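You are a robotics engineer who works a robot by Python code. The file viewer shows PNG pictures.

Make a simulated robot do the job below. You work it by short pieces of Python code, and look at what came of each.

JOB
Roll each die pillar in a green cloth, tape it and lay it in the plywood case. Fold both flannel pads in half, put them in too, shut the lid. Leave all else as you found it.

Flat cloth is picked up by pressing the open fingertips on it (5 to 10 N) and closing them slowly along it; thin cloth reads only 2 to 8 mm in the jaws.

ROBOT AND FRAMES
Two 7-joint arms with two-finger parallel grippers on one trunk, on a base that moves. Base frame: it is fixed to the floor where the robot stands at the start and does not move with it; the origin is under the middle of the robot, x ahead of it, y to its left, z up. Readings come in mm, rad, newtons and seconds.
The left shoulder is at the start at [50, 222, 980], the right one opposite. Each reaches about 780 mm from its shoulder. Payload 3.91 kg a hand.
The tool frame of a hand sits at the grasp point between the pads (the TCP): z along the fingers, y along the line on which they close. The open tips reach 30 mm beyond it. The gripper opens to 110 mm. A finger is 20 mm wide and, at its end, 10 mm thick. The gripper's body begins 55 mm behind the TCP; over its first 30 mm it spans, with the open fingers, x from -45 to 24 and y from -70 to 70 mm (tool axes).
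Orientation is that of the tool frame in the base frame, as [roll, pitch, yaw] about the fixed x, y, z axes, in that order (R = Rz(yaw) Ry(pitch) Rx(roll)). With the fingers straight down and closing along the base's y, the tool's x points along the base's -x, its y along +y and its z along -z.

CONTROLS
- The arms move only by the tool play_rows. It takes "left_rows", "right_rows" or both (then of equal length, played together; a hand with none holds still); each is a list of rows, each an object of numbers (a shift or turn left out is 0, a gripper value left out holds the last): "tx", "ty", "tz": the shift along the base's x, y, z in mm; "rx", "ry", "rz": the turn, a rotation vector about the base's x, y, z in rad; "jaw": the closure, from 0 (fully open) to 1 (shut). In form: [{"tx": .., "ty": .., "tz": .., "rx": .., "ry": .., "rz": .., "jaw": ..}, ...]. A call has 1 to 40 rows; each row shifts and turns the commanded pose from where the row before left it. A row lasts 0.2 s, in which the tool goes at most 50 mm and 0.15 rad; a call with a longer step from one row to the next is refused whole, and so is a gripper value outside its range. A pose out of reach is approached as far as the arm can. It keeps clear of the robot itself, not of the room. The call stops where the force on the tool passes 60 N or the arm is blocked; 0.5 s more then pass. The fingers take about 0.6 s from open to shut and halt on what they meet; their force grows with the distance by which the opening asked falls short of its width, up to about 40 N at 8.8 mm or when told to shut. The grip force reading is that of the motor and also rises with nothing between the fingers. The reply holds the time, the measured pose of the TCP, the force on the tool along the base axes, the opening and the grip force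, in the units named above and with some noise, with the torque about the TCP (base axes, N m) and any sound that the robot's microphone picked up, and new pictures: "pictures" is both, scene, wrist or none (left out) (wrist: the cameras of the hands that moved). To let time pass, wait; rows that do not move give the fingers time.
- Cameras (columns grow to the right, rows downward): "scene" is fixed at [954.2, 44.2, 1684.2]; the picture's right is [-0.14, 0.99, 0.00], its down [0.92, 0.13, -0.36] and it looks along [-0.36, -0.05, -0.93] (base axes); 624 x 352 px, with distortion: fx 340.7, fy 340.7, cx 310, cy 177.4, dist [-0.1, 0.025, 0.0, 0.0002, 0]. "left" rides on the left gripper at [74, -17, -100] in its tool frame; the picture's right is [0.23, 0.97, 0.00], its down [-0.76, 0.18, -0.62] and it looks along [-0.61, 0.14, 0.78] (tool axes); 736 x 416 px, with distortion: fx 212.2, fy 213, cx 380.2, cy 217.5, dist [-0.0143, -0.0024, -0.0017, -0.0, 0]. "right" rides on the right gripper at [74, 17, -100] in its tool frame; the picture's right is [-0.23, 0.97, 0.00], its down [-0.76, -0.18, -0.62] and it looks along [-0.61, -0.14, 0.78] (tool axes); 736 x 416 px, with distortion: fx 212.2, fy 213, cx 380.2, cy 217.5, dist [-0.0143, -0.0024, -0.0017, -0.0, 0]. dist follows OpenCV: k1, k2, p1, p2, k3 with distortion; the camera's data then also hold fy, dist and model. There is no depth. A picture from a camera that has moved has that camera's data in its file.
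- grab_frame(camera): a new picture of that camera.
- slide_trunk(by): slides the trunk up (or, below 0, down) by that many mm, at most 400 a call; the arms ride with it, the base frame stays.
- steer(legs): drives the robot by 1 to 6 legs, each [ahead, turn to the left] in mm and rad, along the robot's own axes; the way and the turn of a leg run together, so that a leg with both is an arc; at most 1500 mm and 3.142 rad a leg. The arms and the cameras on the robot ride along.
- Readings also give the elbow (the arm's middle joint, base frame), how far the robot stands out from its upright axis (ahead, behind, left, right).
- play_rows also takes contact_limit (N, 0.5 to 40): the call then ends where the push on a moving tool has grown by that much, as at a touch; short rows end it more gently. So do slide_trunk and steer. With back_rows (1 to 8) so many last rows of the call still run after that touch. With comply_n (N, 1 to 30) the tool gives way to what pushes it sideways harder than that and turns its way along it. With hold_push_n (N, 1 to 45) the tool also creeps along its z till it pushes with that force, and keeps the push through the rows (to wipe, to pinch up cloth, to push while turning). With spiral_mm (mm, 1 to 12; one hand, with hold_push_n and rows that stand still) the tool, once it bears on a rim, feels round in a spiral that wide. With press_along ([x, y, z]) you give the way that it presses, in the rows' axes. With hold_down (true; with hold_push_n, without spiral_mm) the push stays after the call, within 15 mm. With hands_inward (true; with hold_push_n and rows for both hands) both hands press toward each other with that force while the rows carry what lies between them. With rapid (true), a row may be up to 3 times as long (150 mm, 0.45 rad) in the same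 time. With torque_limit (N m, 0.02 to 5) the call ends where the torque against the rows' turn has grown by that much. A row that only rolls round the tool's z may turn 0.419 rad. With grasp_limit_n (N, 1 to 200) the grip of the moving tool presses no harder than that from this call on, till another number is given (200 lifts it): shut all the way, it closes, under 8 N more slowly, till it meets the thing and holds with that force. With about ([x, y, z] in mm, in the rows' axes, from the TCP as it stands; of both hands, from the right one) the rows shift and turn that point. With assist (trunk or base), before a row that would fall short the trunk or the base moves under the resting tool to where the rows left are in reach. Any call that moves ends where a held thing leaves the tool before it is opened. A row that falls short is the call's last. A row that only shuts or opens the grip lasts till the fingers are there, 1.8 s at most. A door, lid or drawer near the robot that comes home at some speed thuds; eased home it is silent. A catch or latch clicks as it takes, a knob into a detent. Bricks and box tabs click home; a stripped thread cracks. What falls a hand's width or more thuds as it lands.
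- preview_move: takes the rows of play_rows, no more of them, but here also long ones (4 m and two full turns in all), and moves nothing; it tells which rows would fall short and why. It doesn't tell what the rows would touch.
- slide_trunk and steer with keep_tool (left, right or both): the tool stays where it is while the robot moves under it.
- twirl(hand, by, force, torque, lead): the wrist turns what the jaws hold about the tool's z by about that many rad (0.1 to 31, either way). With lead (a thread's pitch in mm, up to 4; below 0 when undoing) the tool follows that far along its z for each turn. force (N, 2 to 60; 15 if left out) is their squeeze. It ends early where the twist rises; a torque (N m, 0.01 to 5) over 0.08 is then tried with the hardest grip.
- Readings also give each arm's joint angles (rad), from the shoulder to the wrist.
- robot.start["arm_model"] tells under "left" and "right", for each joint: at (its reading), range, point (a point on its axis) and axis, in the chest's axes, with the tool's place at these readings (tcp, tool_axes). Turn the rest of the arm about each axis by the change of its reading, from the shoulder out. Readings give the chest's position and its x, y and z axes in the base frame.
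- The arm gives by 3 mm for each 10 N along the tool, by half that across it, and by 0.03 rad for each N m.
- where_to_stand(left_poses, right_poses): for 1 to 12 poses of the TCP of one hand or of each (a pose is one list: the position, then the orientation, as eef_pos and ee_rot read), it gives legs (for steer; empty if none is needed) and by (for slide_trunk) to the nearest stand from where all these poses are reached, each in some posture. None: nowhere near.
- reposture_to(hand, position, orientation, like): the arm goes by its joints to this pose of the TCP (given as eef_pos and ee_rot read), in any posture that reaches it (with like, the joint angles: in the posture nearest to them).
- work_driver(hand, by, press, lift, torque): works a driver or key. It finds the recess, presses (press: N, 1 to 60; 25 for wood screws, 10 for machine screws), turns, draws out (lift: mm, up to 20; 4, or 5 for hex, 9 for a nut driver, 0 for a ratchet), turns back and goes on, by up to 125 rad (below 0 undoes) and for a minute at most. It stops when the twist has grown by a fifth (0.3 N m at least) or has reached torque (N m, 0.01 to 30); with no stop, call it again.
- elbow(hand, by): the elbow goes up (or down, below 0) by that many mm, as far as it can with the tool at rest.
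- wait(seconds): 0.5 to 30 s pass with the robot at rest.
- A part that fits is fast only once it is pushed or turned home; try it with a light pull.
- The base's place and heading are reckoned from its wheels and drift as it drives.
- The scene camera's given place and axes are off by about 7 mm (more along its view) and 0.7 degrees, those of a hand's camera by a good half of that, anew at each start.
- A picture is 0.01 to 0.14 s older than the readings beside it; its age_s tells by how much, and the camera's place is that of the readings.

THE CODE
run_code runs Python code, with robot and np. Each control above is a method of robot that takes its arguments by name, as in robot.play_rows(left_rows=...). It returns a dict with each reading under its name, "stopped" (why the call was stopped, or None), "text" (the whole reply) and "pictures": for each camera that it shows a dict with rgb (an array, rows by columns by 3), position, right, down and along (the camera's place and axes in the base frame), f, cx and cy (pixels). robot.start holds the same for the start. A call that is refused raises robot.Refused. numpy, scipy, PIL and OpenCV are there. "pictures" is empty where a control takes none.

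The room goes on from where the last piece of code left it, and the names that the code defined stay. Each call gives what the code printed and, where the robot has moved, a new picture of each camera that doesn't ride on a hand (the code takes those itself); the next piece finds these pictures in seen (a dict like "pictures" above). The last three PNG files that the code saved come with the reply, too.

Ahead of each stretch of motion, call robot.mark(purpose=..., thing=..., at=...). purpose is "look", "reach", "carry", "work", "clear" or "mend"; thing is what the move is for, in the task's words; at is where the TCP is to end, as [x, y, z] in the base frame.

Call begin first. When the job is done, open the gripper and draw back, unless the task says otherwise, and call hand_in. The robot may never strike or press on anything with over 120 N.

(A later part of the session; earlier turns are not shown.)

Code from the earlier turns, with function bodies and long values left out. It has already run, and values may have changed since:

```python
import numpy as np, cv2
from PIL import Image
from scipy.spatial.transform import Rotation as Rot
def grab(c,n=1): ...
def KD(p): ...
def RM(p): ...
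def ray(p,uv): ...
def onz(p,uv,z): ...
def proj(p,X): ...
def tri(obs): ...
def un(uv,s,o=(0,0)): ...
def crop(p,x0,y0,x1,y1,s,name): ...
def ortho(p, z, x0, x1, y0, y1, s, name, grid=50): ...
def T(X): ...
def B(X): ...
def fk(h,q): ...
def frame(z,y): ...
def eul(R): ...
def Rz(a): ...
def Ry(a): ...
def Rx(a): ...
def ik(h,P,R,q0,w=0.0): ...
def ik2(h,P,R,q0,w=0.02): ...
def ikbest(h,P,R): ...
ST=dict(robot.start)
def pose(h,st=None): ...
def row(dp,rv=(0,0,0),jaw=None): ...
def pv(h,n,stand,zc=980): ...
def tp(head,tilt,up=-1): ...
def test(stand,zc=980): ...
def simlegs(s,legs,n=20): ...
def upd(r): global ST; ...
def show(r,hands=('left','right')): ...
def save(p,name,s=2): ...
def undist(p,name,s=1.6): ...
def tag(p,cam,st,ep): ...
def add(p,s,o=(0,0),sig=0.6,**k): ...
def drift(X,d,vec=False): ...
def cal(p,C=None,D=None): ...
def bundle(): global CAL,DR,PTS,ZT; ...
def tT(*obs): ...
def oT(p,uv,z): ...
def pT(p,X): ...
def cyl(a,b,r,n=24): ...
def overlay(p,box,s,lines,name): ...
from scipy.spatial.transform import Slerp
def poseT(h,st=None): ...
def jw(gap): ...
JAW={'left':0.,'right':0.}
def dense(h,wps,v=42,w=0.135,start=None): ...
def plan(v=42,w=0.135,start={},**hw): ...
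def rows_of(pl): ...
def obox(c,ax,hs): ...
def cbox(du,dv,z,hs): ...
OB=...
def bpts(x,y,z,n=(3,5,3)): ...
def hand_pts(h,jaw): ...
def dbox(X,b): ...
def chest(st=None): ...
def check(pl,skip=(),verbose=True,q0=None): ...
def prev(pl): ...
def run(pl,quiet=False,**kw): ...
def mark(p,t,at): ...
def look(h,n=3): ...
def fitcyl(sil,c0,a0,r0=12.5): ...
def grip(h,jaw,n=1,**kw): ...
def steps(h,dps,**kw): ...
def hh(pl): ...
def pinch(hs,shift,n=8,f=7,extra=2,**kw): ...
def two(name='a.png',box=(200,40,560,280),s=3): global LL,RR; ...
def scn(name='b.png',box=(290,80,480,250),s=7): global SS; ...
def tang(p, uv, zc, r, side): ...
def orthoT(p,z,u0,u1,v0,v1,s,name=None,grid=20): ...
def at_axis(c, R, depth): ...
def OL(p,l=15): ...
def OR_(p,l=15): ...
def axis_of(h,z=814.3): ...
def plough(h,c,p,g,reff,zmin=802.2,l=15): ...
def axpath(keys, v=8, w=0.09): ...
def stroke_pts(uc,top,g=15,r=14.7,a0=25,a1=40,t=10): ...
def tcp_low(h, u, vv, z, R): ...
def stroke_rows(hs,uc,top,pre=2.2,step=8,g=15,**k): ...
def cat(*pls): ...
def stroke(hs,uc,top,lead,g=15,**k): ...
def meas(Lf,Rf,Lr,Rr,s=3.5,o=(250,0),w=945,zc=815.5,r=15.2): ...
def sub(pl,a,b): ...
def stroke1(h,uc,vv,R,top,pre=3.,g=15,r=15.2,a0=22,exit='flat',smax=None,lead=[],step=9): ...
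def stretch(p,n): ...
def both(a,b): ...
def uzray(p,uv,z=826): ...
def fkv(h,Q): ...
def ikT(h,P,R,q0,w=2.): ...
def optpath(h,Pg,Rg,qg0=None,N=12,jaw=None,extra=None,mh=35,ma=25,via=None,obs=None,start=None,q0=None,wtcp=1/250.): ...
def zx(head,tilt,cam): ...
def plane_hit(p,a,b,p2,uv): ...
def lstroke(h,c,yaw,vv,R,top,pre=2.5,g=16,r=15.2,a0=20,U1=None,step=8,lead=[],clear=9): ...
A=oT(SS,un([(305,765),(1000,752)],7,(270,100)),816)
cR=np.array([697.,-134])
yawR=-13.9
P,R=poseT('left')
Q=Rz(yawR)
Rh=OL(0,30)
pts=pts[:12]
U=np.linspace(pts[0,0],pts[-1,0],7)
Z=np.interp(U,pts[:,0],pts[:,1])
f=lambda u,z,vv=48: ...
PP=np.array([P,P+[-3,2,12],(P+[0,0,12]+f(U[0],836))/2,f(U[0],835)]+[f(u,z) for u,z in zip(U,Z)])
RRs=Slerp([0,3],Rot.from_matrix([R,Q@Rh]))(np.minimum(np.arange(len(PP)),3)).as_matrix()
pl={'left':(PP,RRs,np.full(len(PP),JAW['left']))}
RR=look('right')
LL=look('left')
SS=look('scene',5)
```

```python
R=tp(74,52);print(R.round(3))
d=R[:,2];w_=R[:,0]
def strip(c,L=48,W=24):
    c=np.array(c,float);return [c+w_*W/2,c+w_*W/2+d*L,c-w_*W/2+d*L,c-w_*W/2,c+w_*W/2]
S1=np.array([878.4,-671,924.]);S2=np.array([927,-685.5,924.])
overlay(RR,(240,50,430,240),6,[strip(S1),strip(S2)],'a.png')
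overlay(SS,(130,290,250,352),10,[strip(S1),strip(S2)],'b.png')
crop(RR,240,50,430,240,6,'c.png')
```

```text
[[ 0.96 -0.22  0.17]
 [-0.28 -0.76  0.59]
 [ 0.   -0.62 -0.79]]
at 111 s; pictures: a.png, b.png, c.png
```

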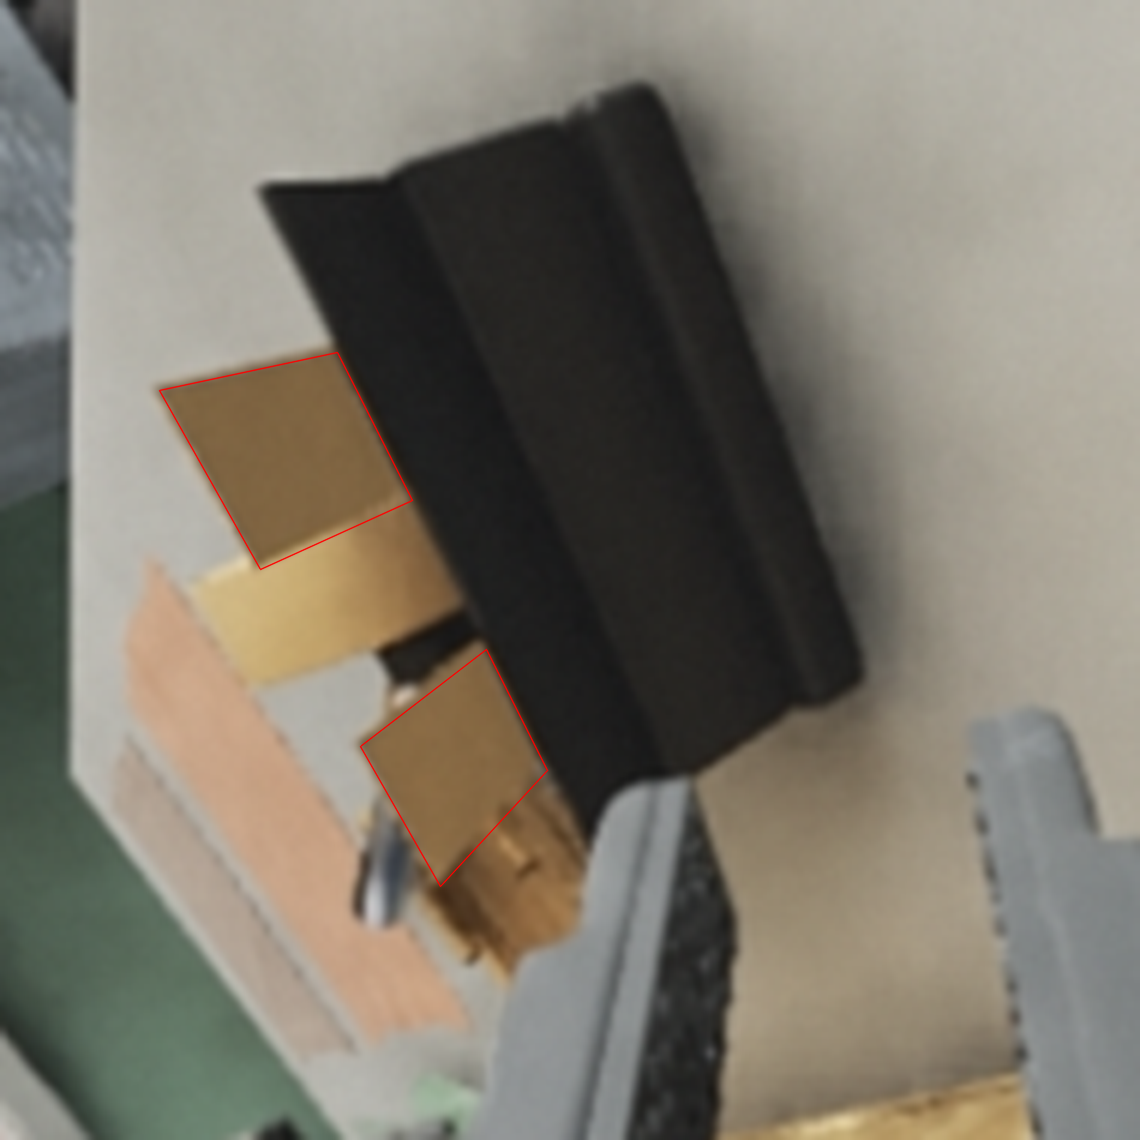

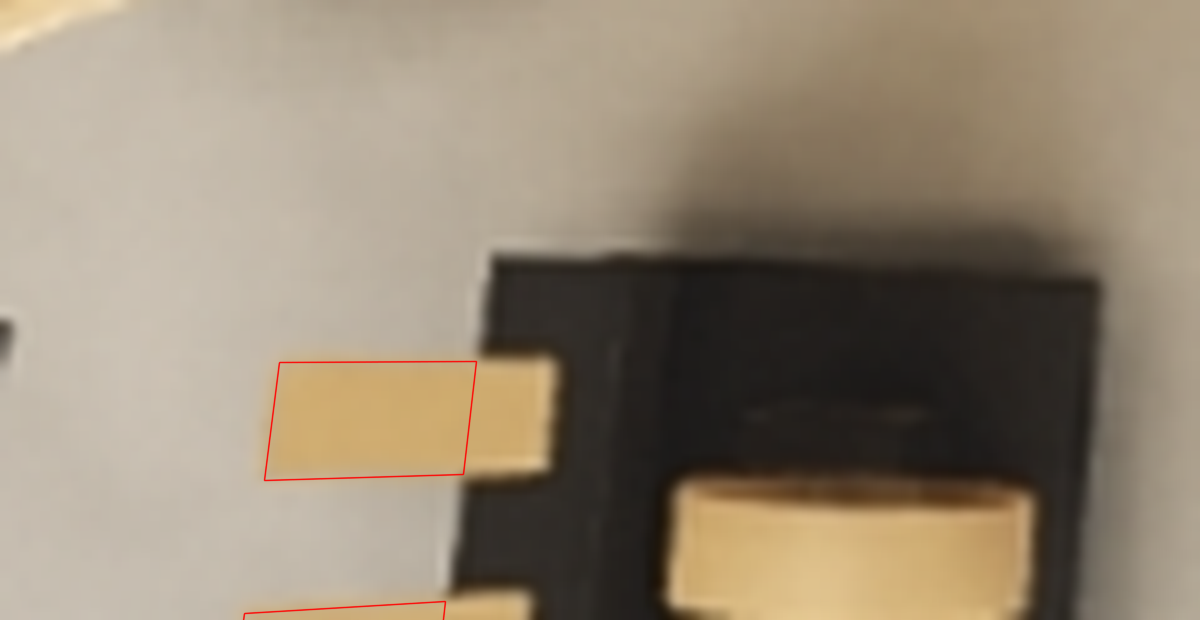

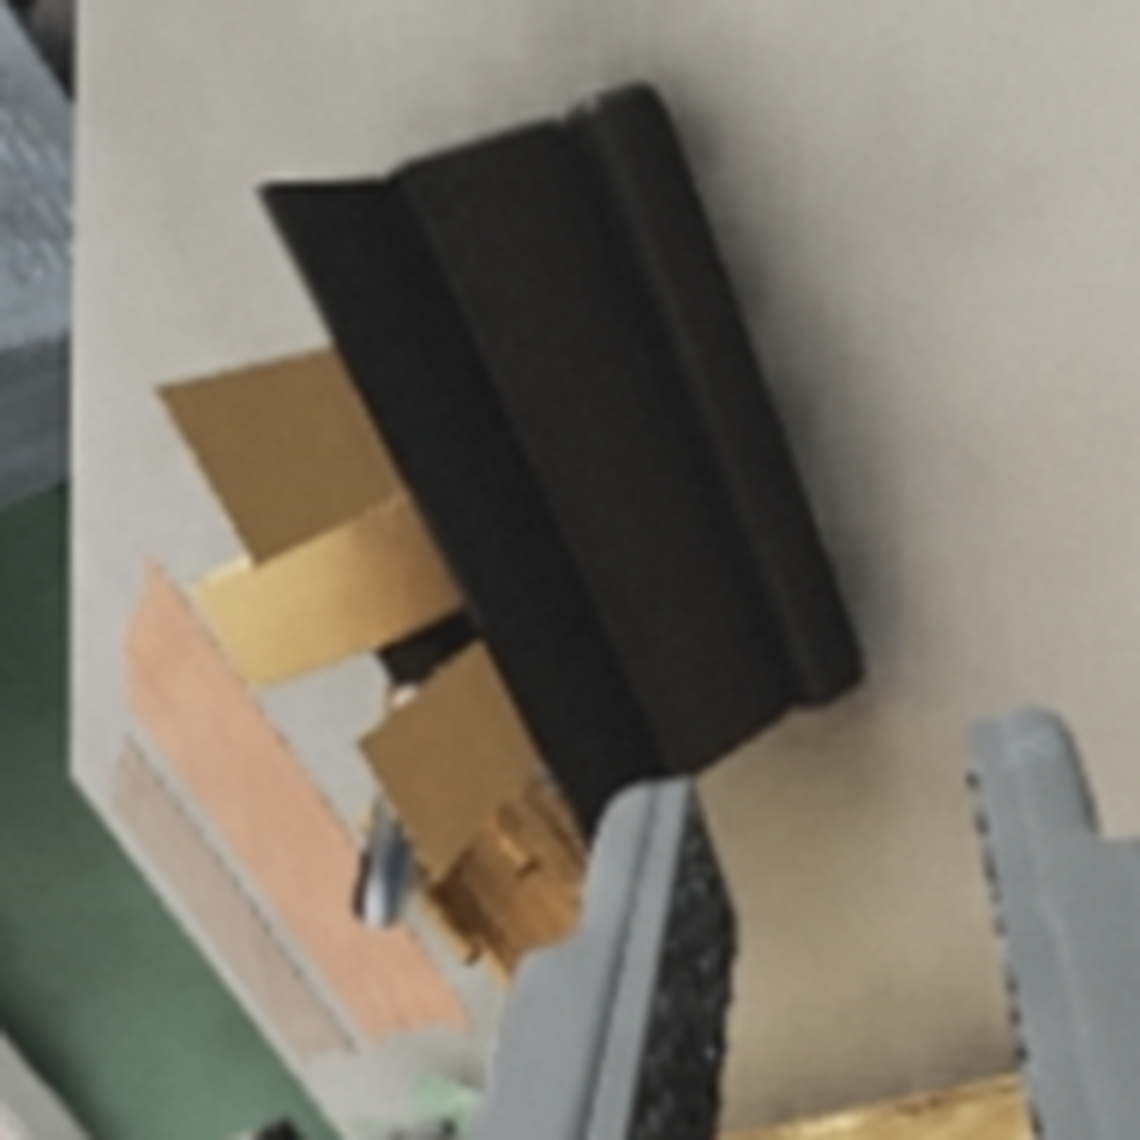

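```python
RT=tp(74,52);d=RT[:,2];nT=-RT[:,1]
S1=np.array([879,-671.2,924.])
G1=S1-13*d
pl=plan(v=30,right=[(G1-42*d+[-3,-3,0],RT,jw(24)),(G1-24*d,RT,None,18)])
q=check(pl);prev(pl)
pl2=plan(v=20,start={'right':(G1-24*d,RT)},right=[(G1,RT),(G1+8*d+20*nT,tp(74,54)),(G1+15*d+45*nT,tp(74,58)),(G1+0*d+62*nT,tp(72,58))])
q2=check(pl2,q0=q);print(pl2['right'][0][-1])
```

```text
right rows 5 ikerr 0.0 q [ 1.95  0.83 -2.02  0.46 -0.65  1.7   0.09] elbow [ 574. -707. 1052.] {('lid', 'hand'): (7, 4), ('lid', 'arm'): (28, 5)}
every row is in reach
right rows 6 ikerr 0.0 q [ 2.04  0.75 -2.06  0.61 -0.71  1.6   0.3 ] elbow [ 579. -689. 1075.] {('lid', 'hand'): (2, 5), ('lid', 'arm'): (-28, 5), ('roll', 'hand'): (14, 4)}
[ 890.26 -631.93  972.42]
at 111 s; pictures: scene
```

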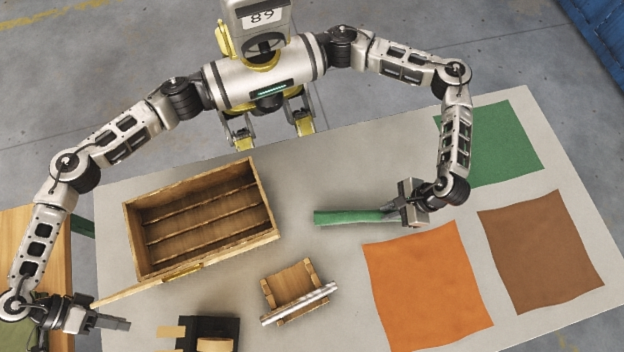

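```python
def clr(h,P,R,q0,jaw=1.0,names=('lid','roll','disp')):
    c,Rch=chest();q,e=ikT(h,P,R,q0)
    pts=fk(h,q)[2]@Rch.T+c
    arm=np.vstack([np.linspace(pts[1],pts[3],8),np.linspace(pts[3],pts[5],16)])
    hp=hand_pts(h,jaw);X=hp@R.T+P;o={}
    for n in names:
        dd=dbox(X,OB[n]);o[n]=(round(dd.min()),round(dbox(arm,OB[n]).min()-52))
    return o,round(e,1),q.round(2),pts[5].round(0),hp[dbox(X,OB['lid']).argmin()]
q0=ST['right_joint angles']
print('now',clr('right',*poseT('right'),q0))
tipG=S1+17*d
for hd in (74,78,82):
  for tl in (42,46,52):
    R=tp(hd,tl)
    print(hd,tl,clr('right',tipG-30*R[:,2],R,q0))
    print('   peeled',clr('right',tipG+15*d+42*nT-30*tp(hd,tl-8)[:,2],tp(hd,tl-8),q0))
P,R=poseT('right')
hp=[bpts((-32,32),(-66,66),(-120,-75),(2,2,2))@R.T+P]
def boxl(x,y,z):
    return [np.array([[x[i],y[j],z[k]] for i,j,k in s])@R.T+P for s in ([(0,0,0),(1,0,0),(1,1,0),(0,1,0),(0,0,0)],[(0,0,1),(1,0,1),(1,1,1),(0,1,1),(0,0,1)],[(0,0,0),(0,0,1)],[(1,0,0),(1,0,1)],[(0,1,0),(0,1,1)],[(1,1,0),(1,1,1)])]
c_,A_,h_=OB['lid']
lid=[[c_+A_@(h_*[s,a,b]) for a,b in ((-1,-1),(1,-1),(1,1),(-1,1),(-1,-1))] for s in (-1,1)]
overlay(SS,(0,230,200,352),7,boxl((-32,32),(-66,66),(-120,-75))+lid,'a.png');
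```

```text
now ({'lid': (36, 117), 'roll': (149, 288), 'disp': (115, 276)}, np.float64(0.0), array([ 2.  ,  1.14, -2.02,  0.72, -0.64,  1.52,  0.17]), array([ 774., -883., 1059.]), array([-24., -72., -55.]))
74 42 ({'lid': (17, 38), 'roll': (57, 212), 'disp': (51, 214)}, np.float64(0.0), array([ 1.86,  0.91, -1.95,  0.55, -0.52,  1.61,  0.07]), array([ 837., -818., 1058.]), array([ -32.,  -66., -120.]))
   peeled ({'lid': (16, 20), 'roll': (19, 187), 'disp': (56, 194)}, np.float64(0.0), array([ 1.84,  0.92, -1.89,  0.65, -0.42,  1.52,  0.11]), array([ 843., -796., 1048.]), array([ -38.,  -38., -120.]))
74 46 ({'lid': (16, 30), 'roll': (56, 209), 'disp': (52, 215)}, np.float64(0.0), array([ 1.9 ,  0.89, -1.98,  0.56, -0.57,  1.61,  0.09]), array([ 840., -808., 1069.]), array([ -32.,  -66., -120.]))
   peeled ({'lid': (17, 13), 'roll': (18, 186), 'disp': (57, 198)}, np.float64(0.0), array([ 1.87,  0.9 , -1.92,  0.65, -0.47,  1.52,  0.14]), array([ 846., -787., 1060.]), array([ -38.,  -38., -120.]))
74 52 ({'lid': (13, 17), 'roll': (56, 204), 'disp': (53, 217)}, np.float64(0.0), array([ 1.94,  0.86, -2.02,  0.59, -0.64,  1.61,  0.13]), array([ 844., -791., 1084.]), array([ -38.,  -38., -120.]))
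   peeled ({'lid': (8, 1), 'roll': (17, 185), 'disp': (57, 203)}, np.float64(0.0), array([ 1.92,  0.87, -1.96,  0.65, -0.55,  1.54,  0.18]), array([ 850., -773., 1077.]), array([ -38.,  -38., -160.]))
78 42 ({'lid': (22, 25), 'roll': (56, 206), 'disp': (51, 204)}, np.float64(0.2), array([ 1.8 ,  0.78, -1.92,  0.29, -0.51,  1.77, -0.04]), array([ 848., -821., 1058.]), array([ -32.,  -66., -120.]))
   peeled ({'lid': (23, 12), 'roll': (18, 185), 'disp': (56, 189)}, np.float64(0.1), array([ 1.79,  0.82, -1.86,  0.45, -0.41,  1.66,  0.03]), array([ 855., -799., 1048.]), array([ -38.,  -38., -120.]))
78 46 ({'lid': (19, 21), 'roll': (56, 205), 'disp': (52, 207)}, np.float64(0.1), array([ 1.84,  0.79, -1.95,  0.35, -0.55,  1.74, -0.02]), array([ 850., -811., 1069.]), array([ -32.,  -66., -120.]))
   peeled ({'lid': (22, 6), 'roll': (18, 185), 'disp': (57, 193)}, np.float64(0.1), array([ 1.82,  0.81, -1.89,  0.46, -0.46,  1.66,  0.05]), array([ 857., -790., 1060.]), array([ -38.,  -38., -120.]))
78 52 ({'lid': (17, 11), 'roll': (55, 202), 'disp': (53, 211)}, np.float64(0.1), array([ 1.89,  0.78, -2.01,  0.42, -0.63,  1.71,  0.02]), array([ 854., -794., 1084.]), array([ -38.,  -38., -120.]))
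   peeled ({'lid': (15, -4), 'roll': (17, 184), 'disp': (57, 199)}, np.float64(0.1), array([ 1.87,  0.79, -1.94,  0.49, -0.53,  1.65,  0.08]), array([ 860., -775., 1077.]), array([ -38.,  -38., -160.]))
82 42 ({'lid': (27, 16), 'roll': (56, 200), 'disp': (51, 196)}, np.float64(6.8), array([ 1.76,  0.71, -1.9 ,  0.14, -0.51,  1.86, -0.13]), array([ 851., -819., 1058.]), array([ -32.,  -66., -120.]))
   peeled ({'lid': (30, -5), 'roll': (18, 177), 'disp': (56, 177)}, np.float64(3.8), array([ 1.73,  0.67, -1.82,  0.15, -0.42,  1.84, -0.07]), array([ 863., -799., 1048.]), array([ -38.,  -38., -120.]))
82 46 ({'lid': (23, 9), 'roll': (55, 197), 'disp': (51, 197)}, np.float64(5.0), array([ 1.79,  0.69, -1.94,  0.14, -0.55,  1.86, -0.12]), array([ 854., -810., 1069.]), array([ -32.,  -66., -120.]))
   peeled ({'lid': (28, -10), 'roll': (18, 177), 'disp': (57, 181)}, np.float64(2.7), array([ 1.76,  0.66, -1.86,  0.15, -0.46,  1.84, -0.06]), array([ 866., -791., 1060.]), array([ -38.,  -38., -120.]))
82 52 ({'lid': (21, -2), 'roll': (54, 194), 'disp': (52, 199)}, np.float64(2.4), array([ 1.82,  0.66, -1.99,  0.15, -0.61,  1.85, -0.12]), array([ 860., -794., 1084.]), array([ -38.,  -38., -120.]))
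   peeled ({'lid': (23, -19), 'roll': (17, 176), 'disp': (57, 187)}, np.float64(1.2), array([ 1.8 ,  0.63, -1.92,  0.17, -0.52,  1.83, -0.05]), array([ 870., -777., 1077.]), array([ -38.,  -38., -160.]))
at 111 s; pictures: a.png
```

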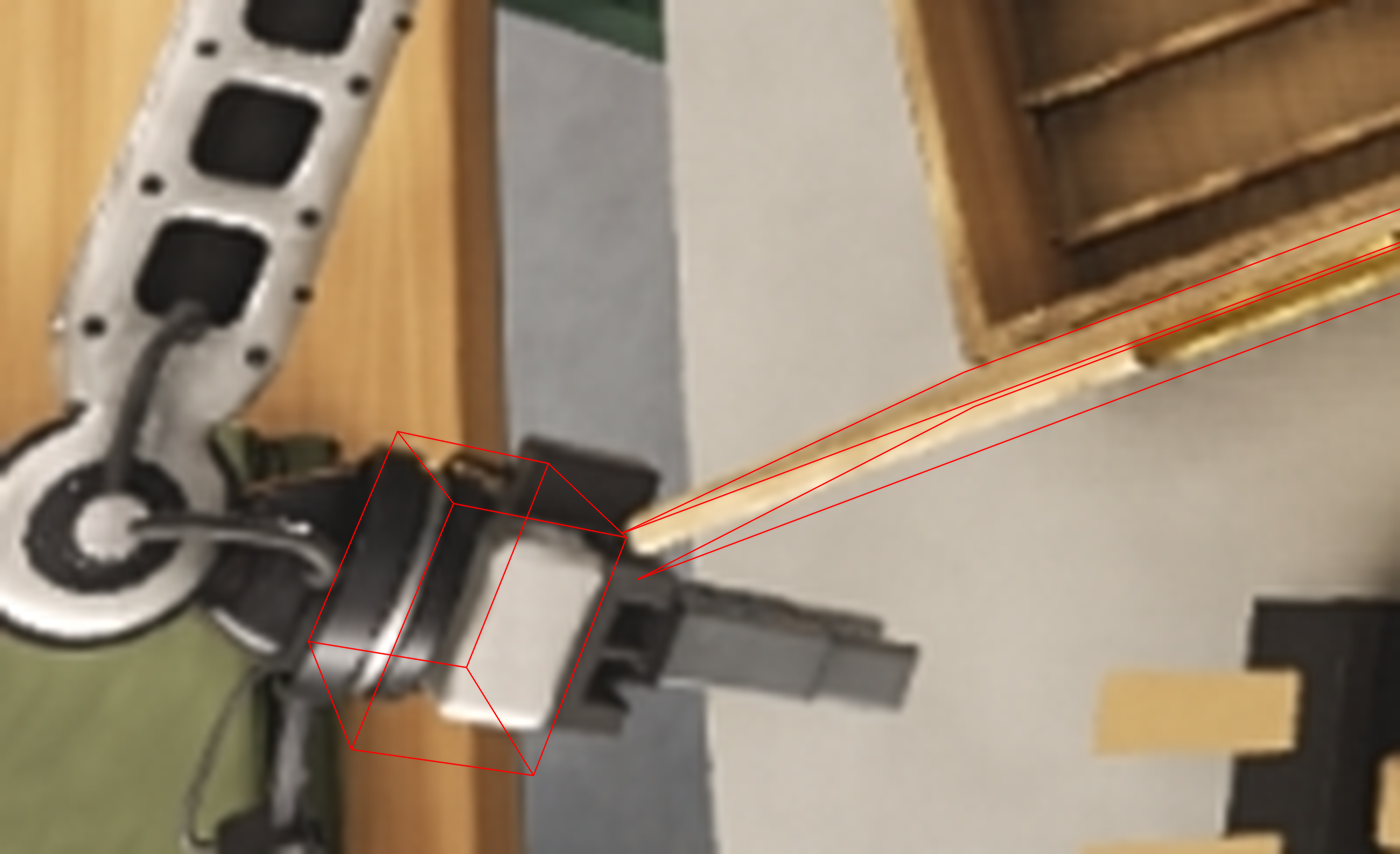

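```python
def hand_pts(h,jaw):
    g=55*(1-jaw);e=max(72,g+28);cy=-17 if h=='left' else 17
    cyl=np.array([[40*np.cos(a),40*np.sin(a),z] for a in np.linspace(0,2*np.pi,12,endpoint=False) for z in (-108,-130,-160)])
    return np.vstack([bpts((-10,10),(g,g+10),(-20,30),(2,2,4)),bpts((-10,10),(-g-10,-g),(-20,30),(2,2,4)),bpts((-12,12),(-g-20,g+20),(-55,-30),(2,2,2)),
      bpts((-24,24),(-e,e),(-85,-55),(2,9,2)),bpts((-45,-24),(-20,20),(-95,-55),(2,3,2)),bpts((-27,27),(-68,68),(-106,-75),(3,7,2)),bpts((55,92),(cy-20,cy+20),(-135,-88),(2,3,3)),cyl])
RG=tp(75,46);dg=RG[:,2]
tipG=S1+17*d;G1=tipG-30*dg
pl=plan(v=28,right=[([864,-728,940],tp(71,45),jw(26)),(G1-24*dg,RG,jw(24),18)])
q=check(pl)
mark('reach','tape strip',G1)
r=run(pl)
RR=look('right');SS=look('scene',5)
def tool_lines(h,gap):
    P,R=poseT(h);return [[P+R@[x,0,z] for x,z in ((-10,30),(-10,71),(10,71),(10,30),(-10,30))]]
overlay(RR,(280,90,460,250),7,[strip(S1),strip(S2)],'a.png')
overlay(SS,(60,260,250,352),7,[strip(S1)]+tool_lines('right',24),'b.png');
```

```text
right rows 5 ikerr 0.0 q [ 1.89  0.81 -1.97  0.35 -0.56  1.75  0.02] elbow [ 580. -704. 1040.] {('lid', 'hand'): (19, 5), ('lid', 'arm'): (39, 5)}
stopped: None t 112.4
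right T [ 871.6 -697.7  949.6] z [ 0.18  0.67 -0.72] y [-0.19 -0.69 -0.69] F [-0.3  0.6 -1. ] gap 23.1 gf 0.0 q [1.885, 0.815, -1.962, 0.351, -0.572, 1.754, 0.028] el [ 580. -703. 1040.]
  err [-0.6 -0.4  0.2] 0.31
at 112 s; pictures: scene, a.png, b.png
```

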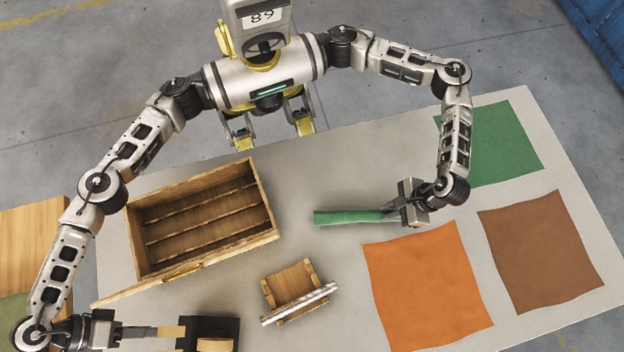

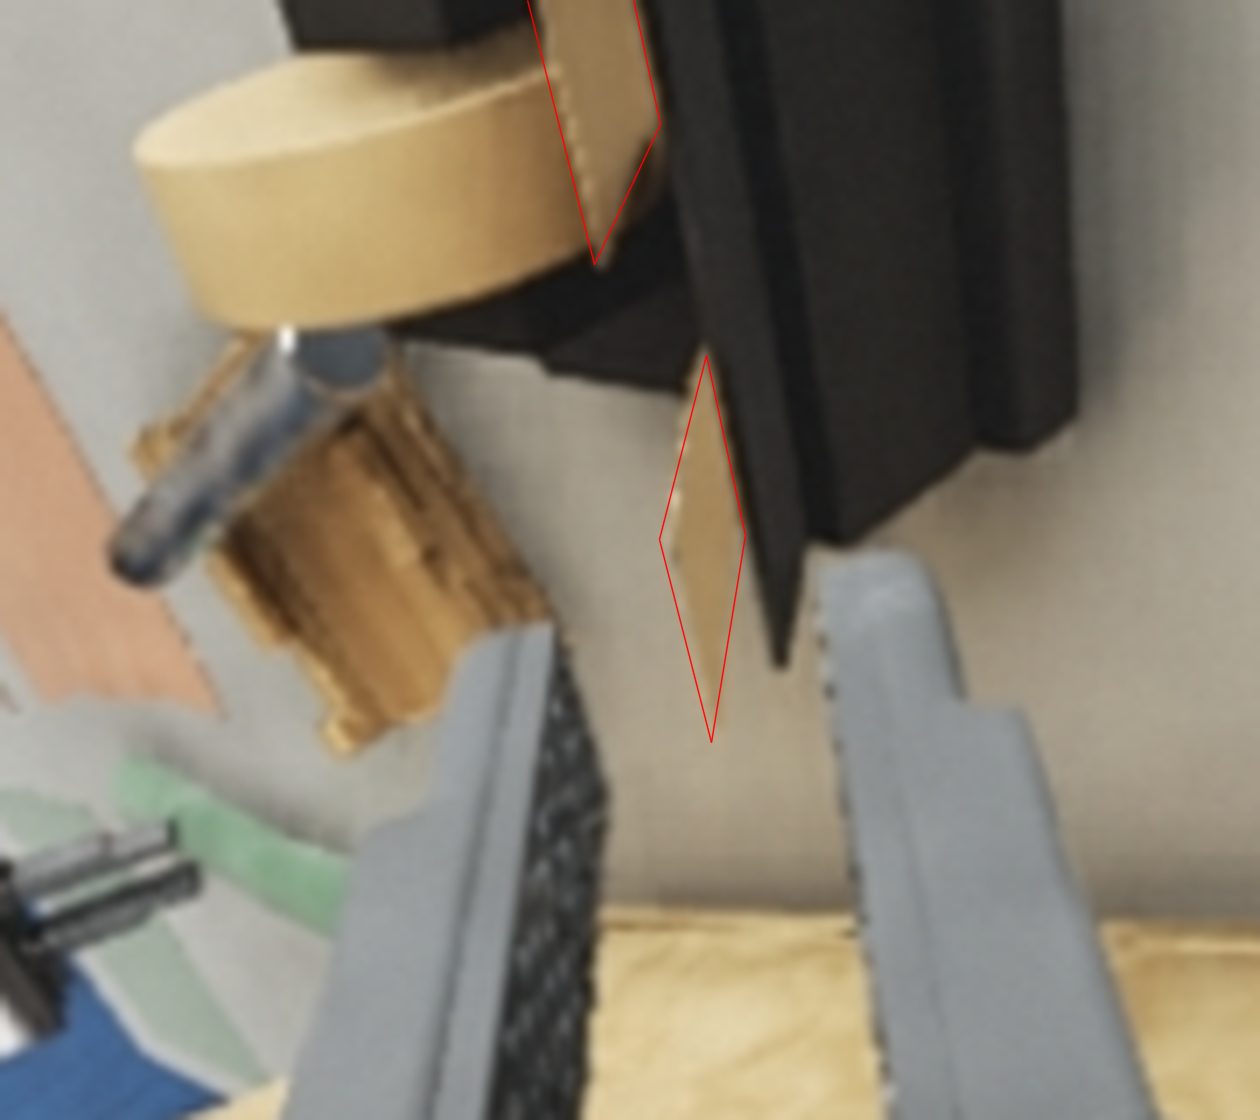

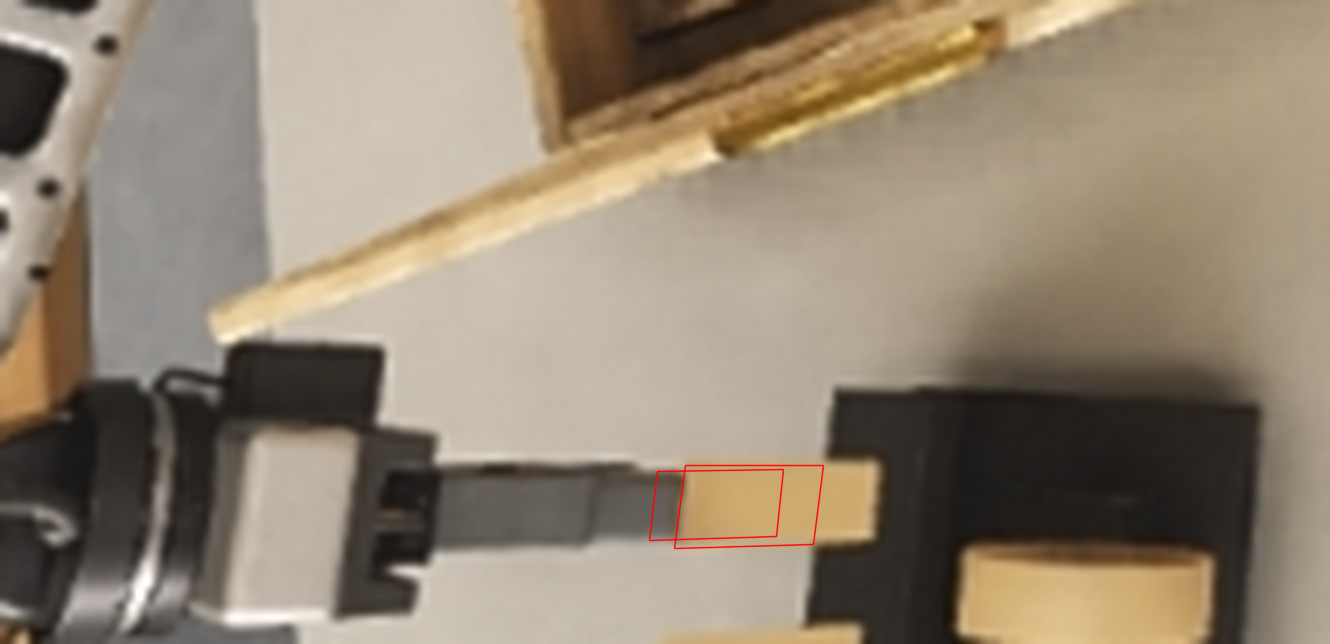

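```python
G1=G1+[0.5,0,-0.3]
pl=plan(v=12,right=[(G1,RG,jw(14))])
r=run(pl)
r=grip('right',1.0,1)
RR=look('right');crop(RR,280,70,460,250,6,'a.png')
pl=plan(v=14,right=[(tipG+8*d+20*nT-30*tp(75,43)[:,2],tp(75,43)),(tipG+13*d+40*nT-30*tp(75,40)[:,2],tp(75,40)),(tipG+4*d+56*nT-30*tp(75,38)[:,2],tp(75,38))])
q=check(pl);print(pl['right'][0][-1])
```

```text
stopped: None t 113.8
right T [ 877.6 -681.5  931.9] z [ 0.18  0.67 -0.72] y [-0.18 -0.7  -0.69] F [2.2 1.7 0. ] gap 15.4 gf 0.1 q [1.878, 0.864, -1.957, 0.51, -0.576, 1.642, 0.066] el [ 572. -715. 1035.]
  err [ 0.6 -0.2  0. ] 0.26
stopped: None t 114.3
right T [ 877.6 -680.3  932. ] z [ 0.18  0.67 -0.72] y [-0.18 -0.7  -0.69] F [1.6 2.4 0.1] gap 1.4 gf 40.0 q [1.88, 0.867, -1.957, 0.52, -0.578, 1.637, 0.072] el [ 572. -716. 1035.]
right rows 5 ikerr 0.0 q [ 1.88  0.86 -1.9   0.58 -0.49  1.58  0.15] elbow [ 573. -714. 1038.] {('lid', 'hand'): (16, 1), ('lid', 'arm'): (9, 5), ('roll', 'hand'): (22, 4)}
[ 888.61 -639.19  960.4 ]
at 114 s; pictures: scene, a.png
```

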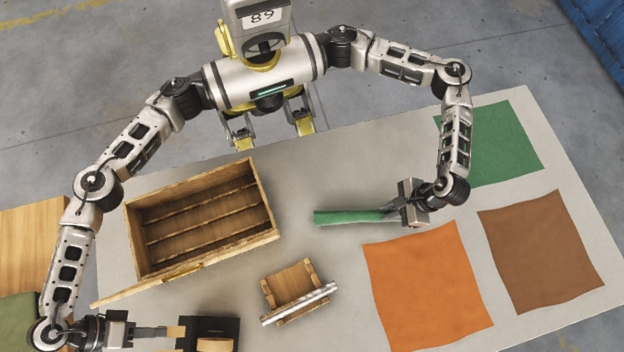

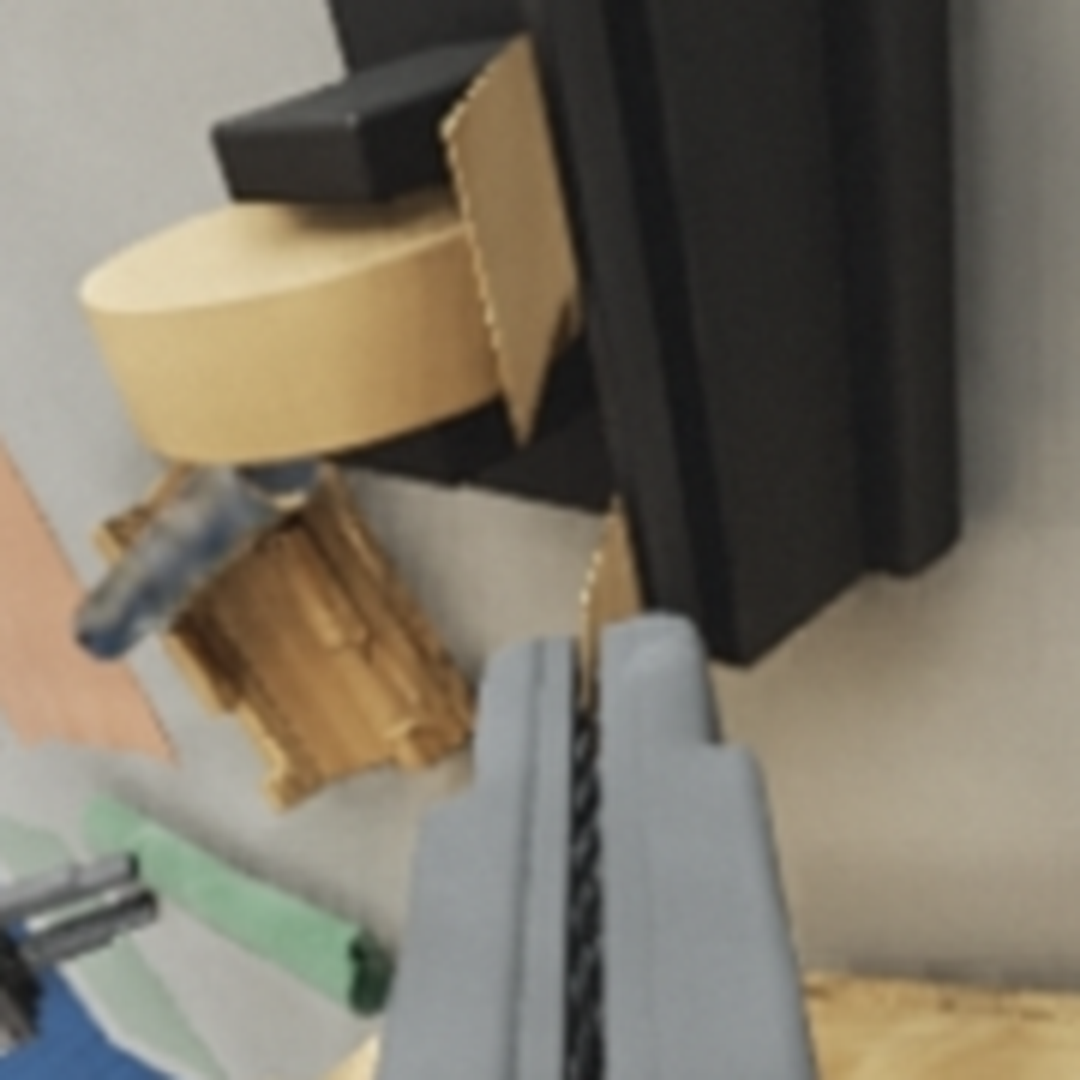

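```python
pl=plan(v=14,right=[(tipG+7*d+20*nT-30*tp(75,43)[:,2],tp(75,43)),(tipG+11*d+38*nT-30*tp(74,40)[:,2],tp(74,40)),(tipG-8*d+52*nT-30*tp(73,38)[:,2],tp(73,38))])
q=check(pl)
mark('work','tape strip',pl['right'][0][-1])
r=run(pl,contact_limit=14)
RR=look('right');crop(RR,280,70,460,250,6,'a.png');scn('b.png',(60,260,250,352),7)
```

```text
right rows 6 ikerr 0.0 q [ 1.91  0.89 -1.9   0.62 -0.5   1.56  0.18] elbow [ 564. -722. 1041.] {('lid', 'hand'): (12, 6), ('lid', 'arm'): (14, 3), ('roll', 'hand'): (25, 4)}
stopped: None t 117.2
right T [ 884.5 -649.9  967.5] z [ 0.23  0.75 -0.62] y [-0.18 -0.59 -0.79] F [-0.2  2.4 -0.5] gap 1.4 gf 39.6 q [1.908, 0.895, -1.885, 0.618, -0.513, 1.569, 0.182] el [ 565. -722. 1040.]
  err [-0.4 -0.8  0.1] 0.02
at 117 s; pictures: scene, a.png, b.png
```

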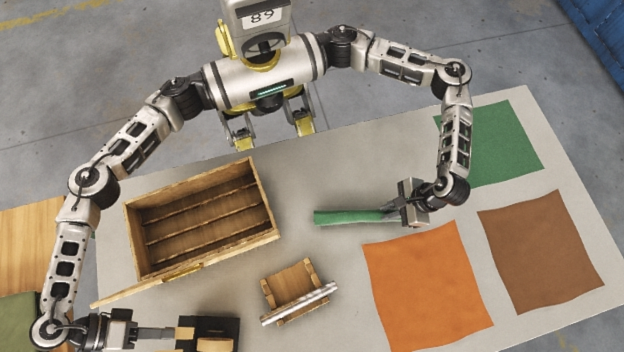

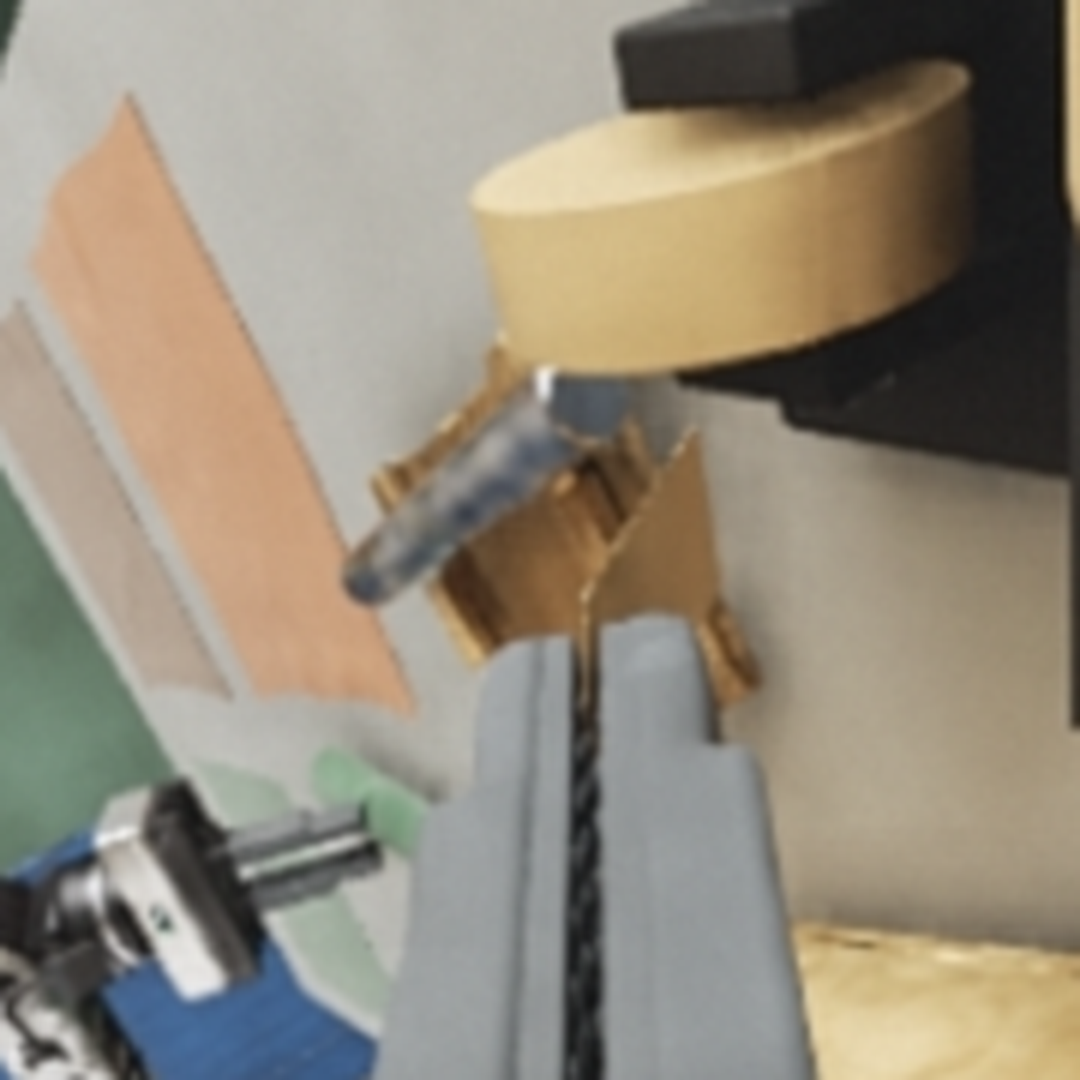

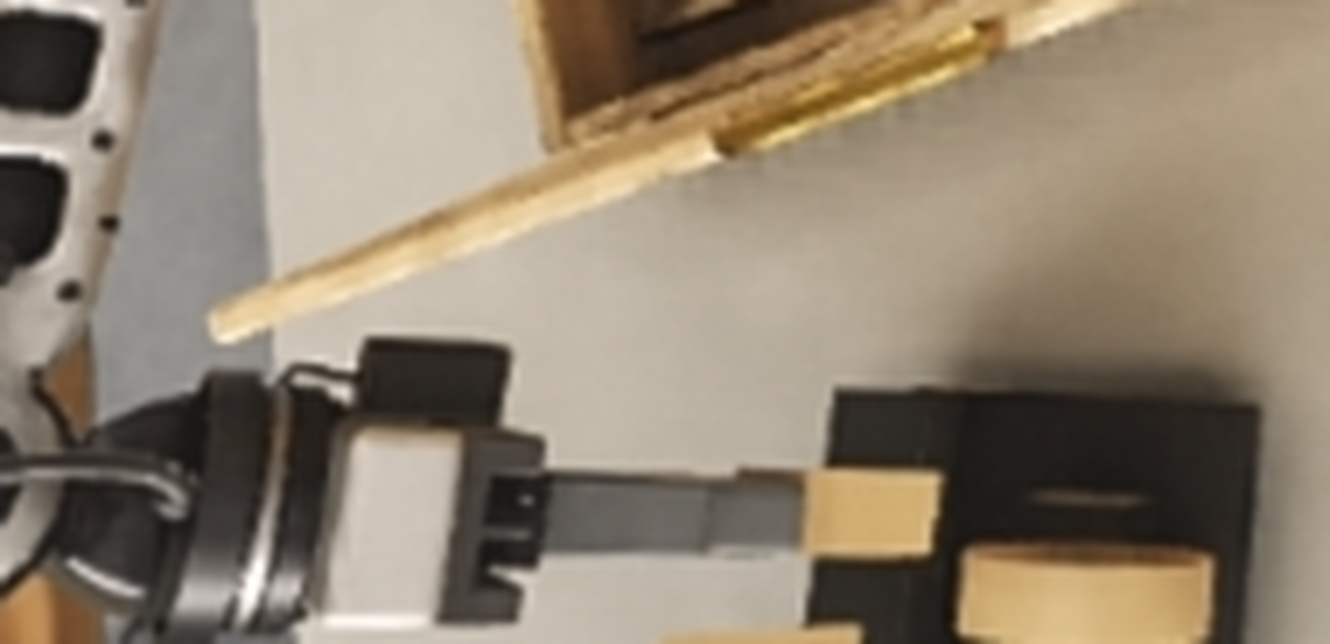

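```python
def toolpt(p,h,uv,x=12.,st=None):
    P,R=poseT(h,st);q=cal(p);o=R.T@(T(q['position'])-P);dd=R.T@T(ray(q,uv));return (o+dd*(x-o[0])/dd[0]).round(1)
for uv in [(587,700),(585,598),(640,510),(697,428)]:
    print(toolpt(RR,'right',un(uv,6,(280,70))))
print(toolpt(RR,'right',un((720,590),6,(280,70)),-12))
crop(RR,350,125,420,200,14,'a.png')
LL=look('left');crop(LL,330,0,470,200,6,'b.png')
```

```text
[12.   0.8 10.5]
[12.   0.4 32.9]
[12.   7.1 54.3]
[12.  15.6 78.5]
[-12.   14.8  78. ]
at 117 s; pictures: a.png, b.png
```

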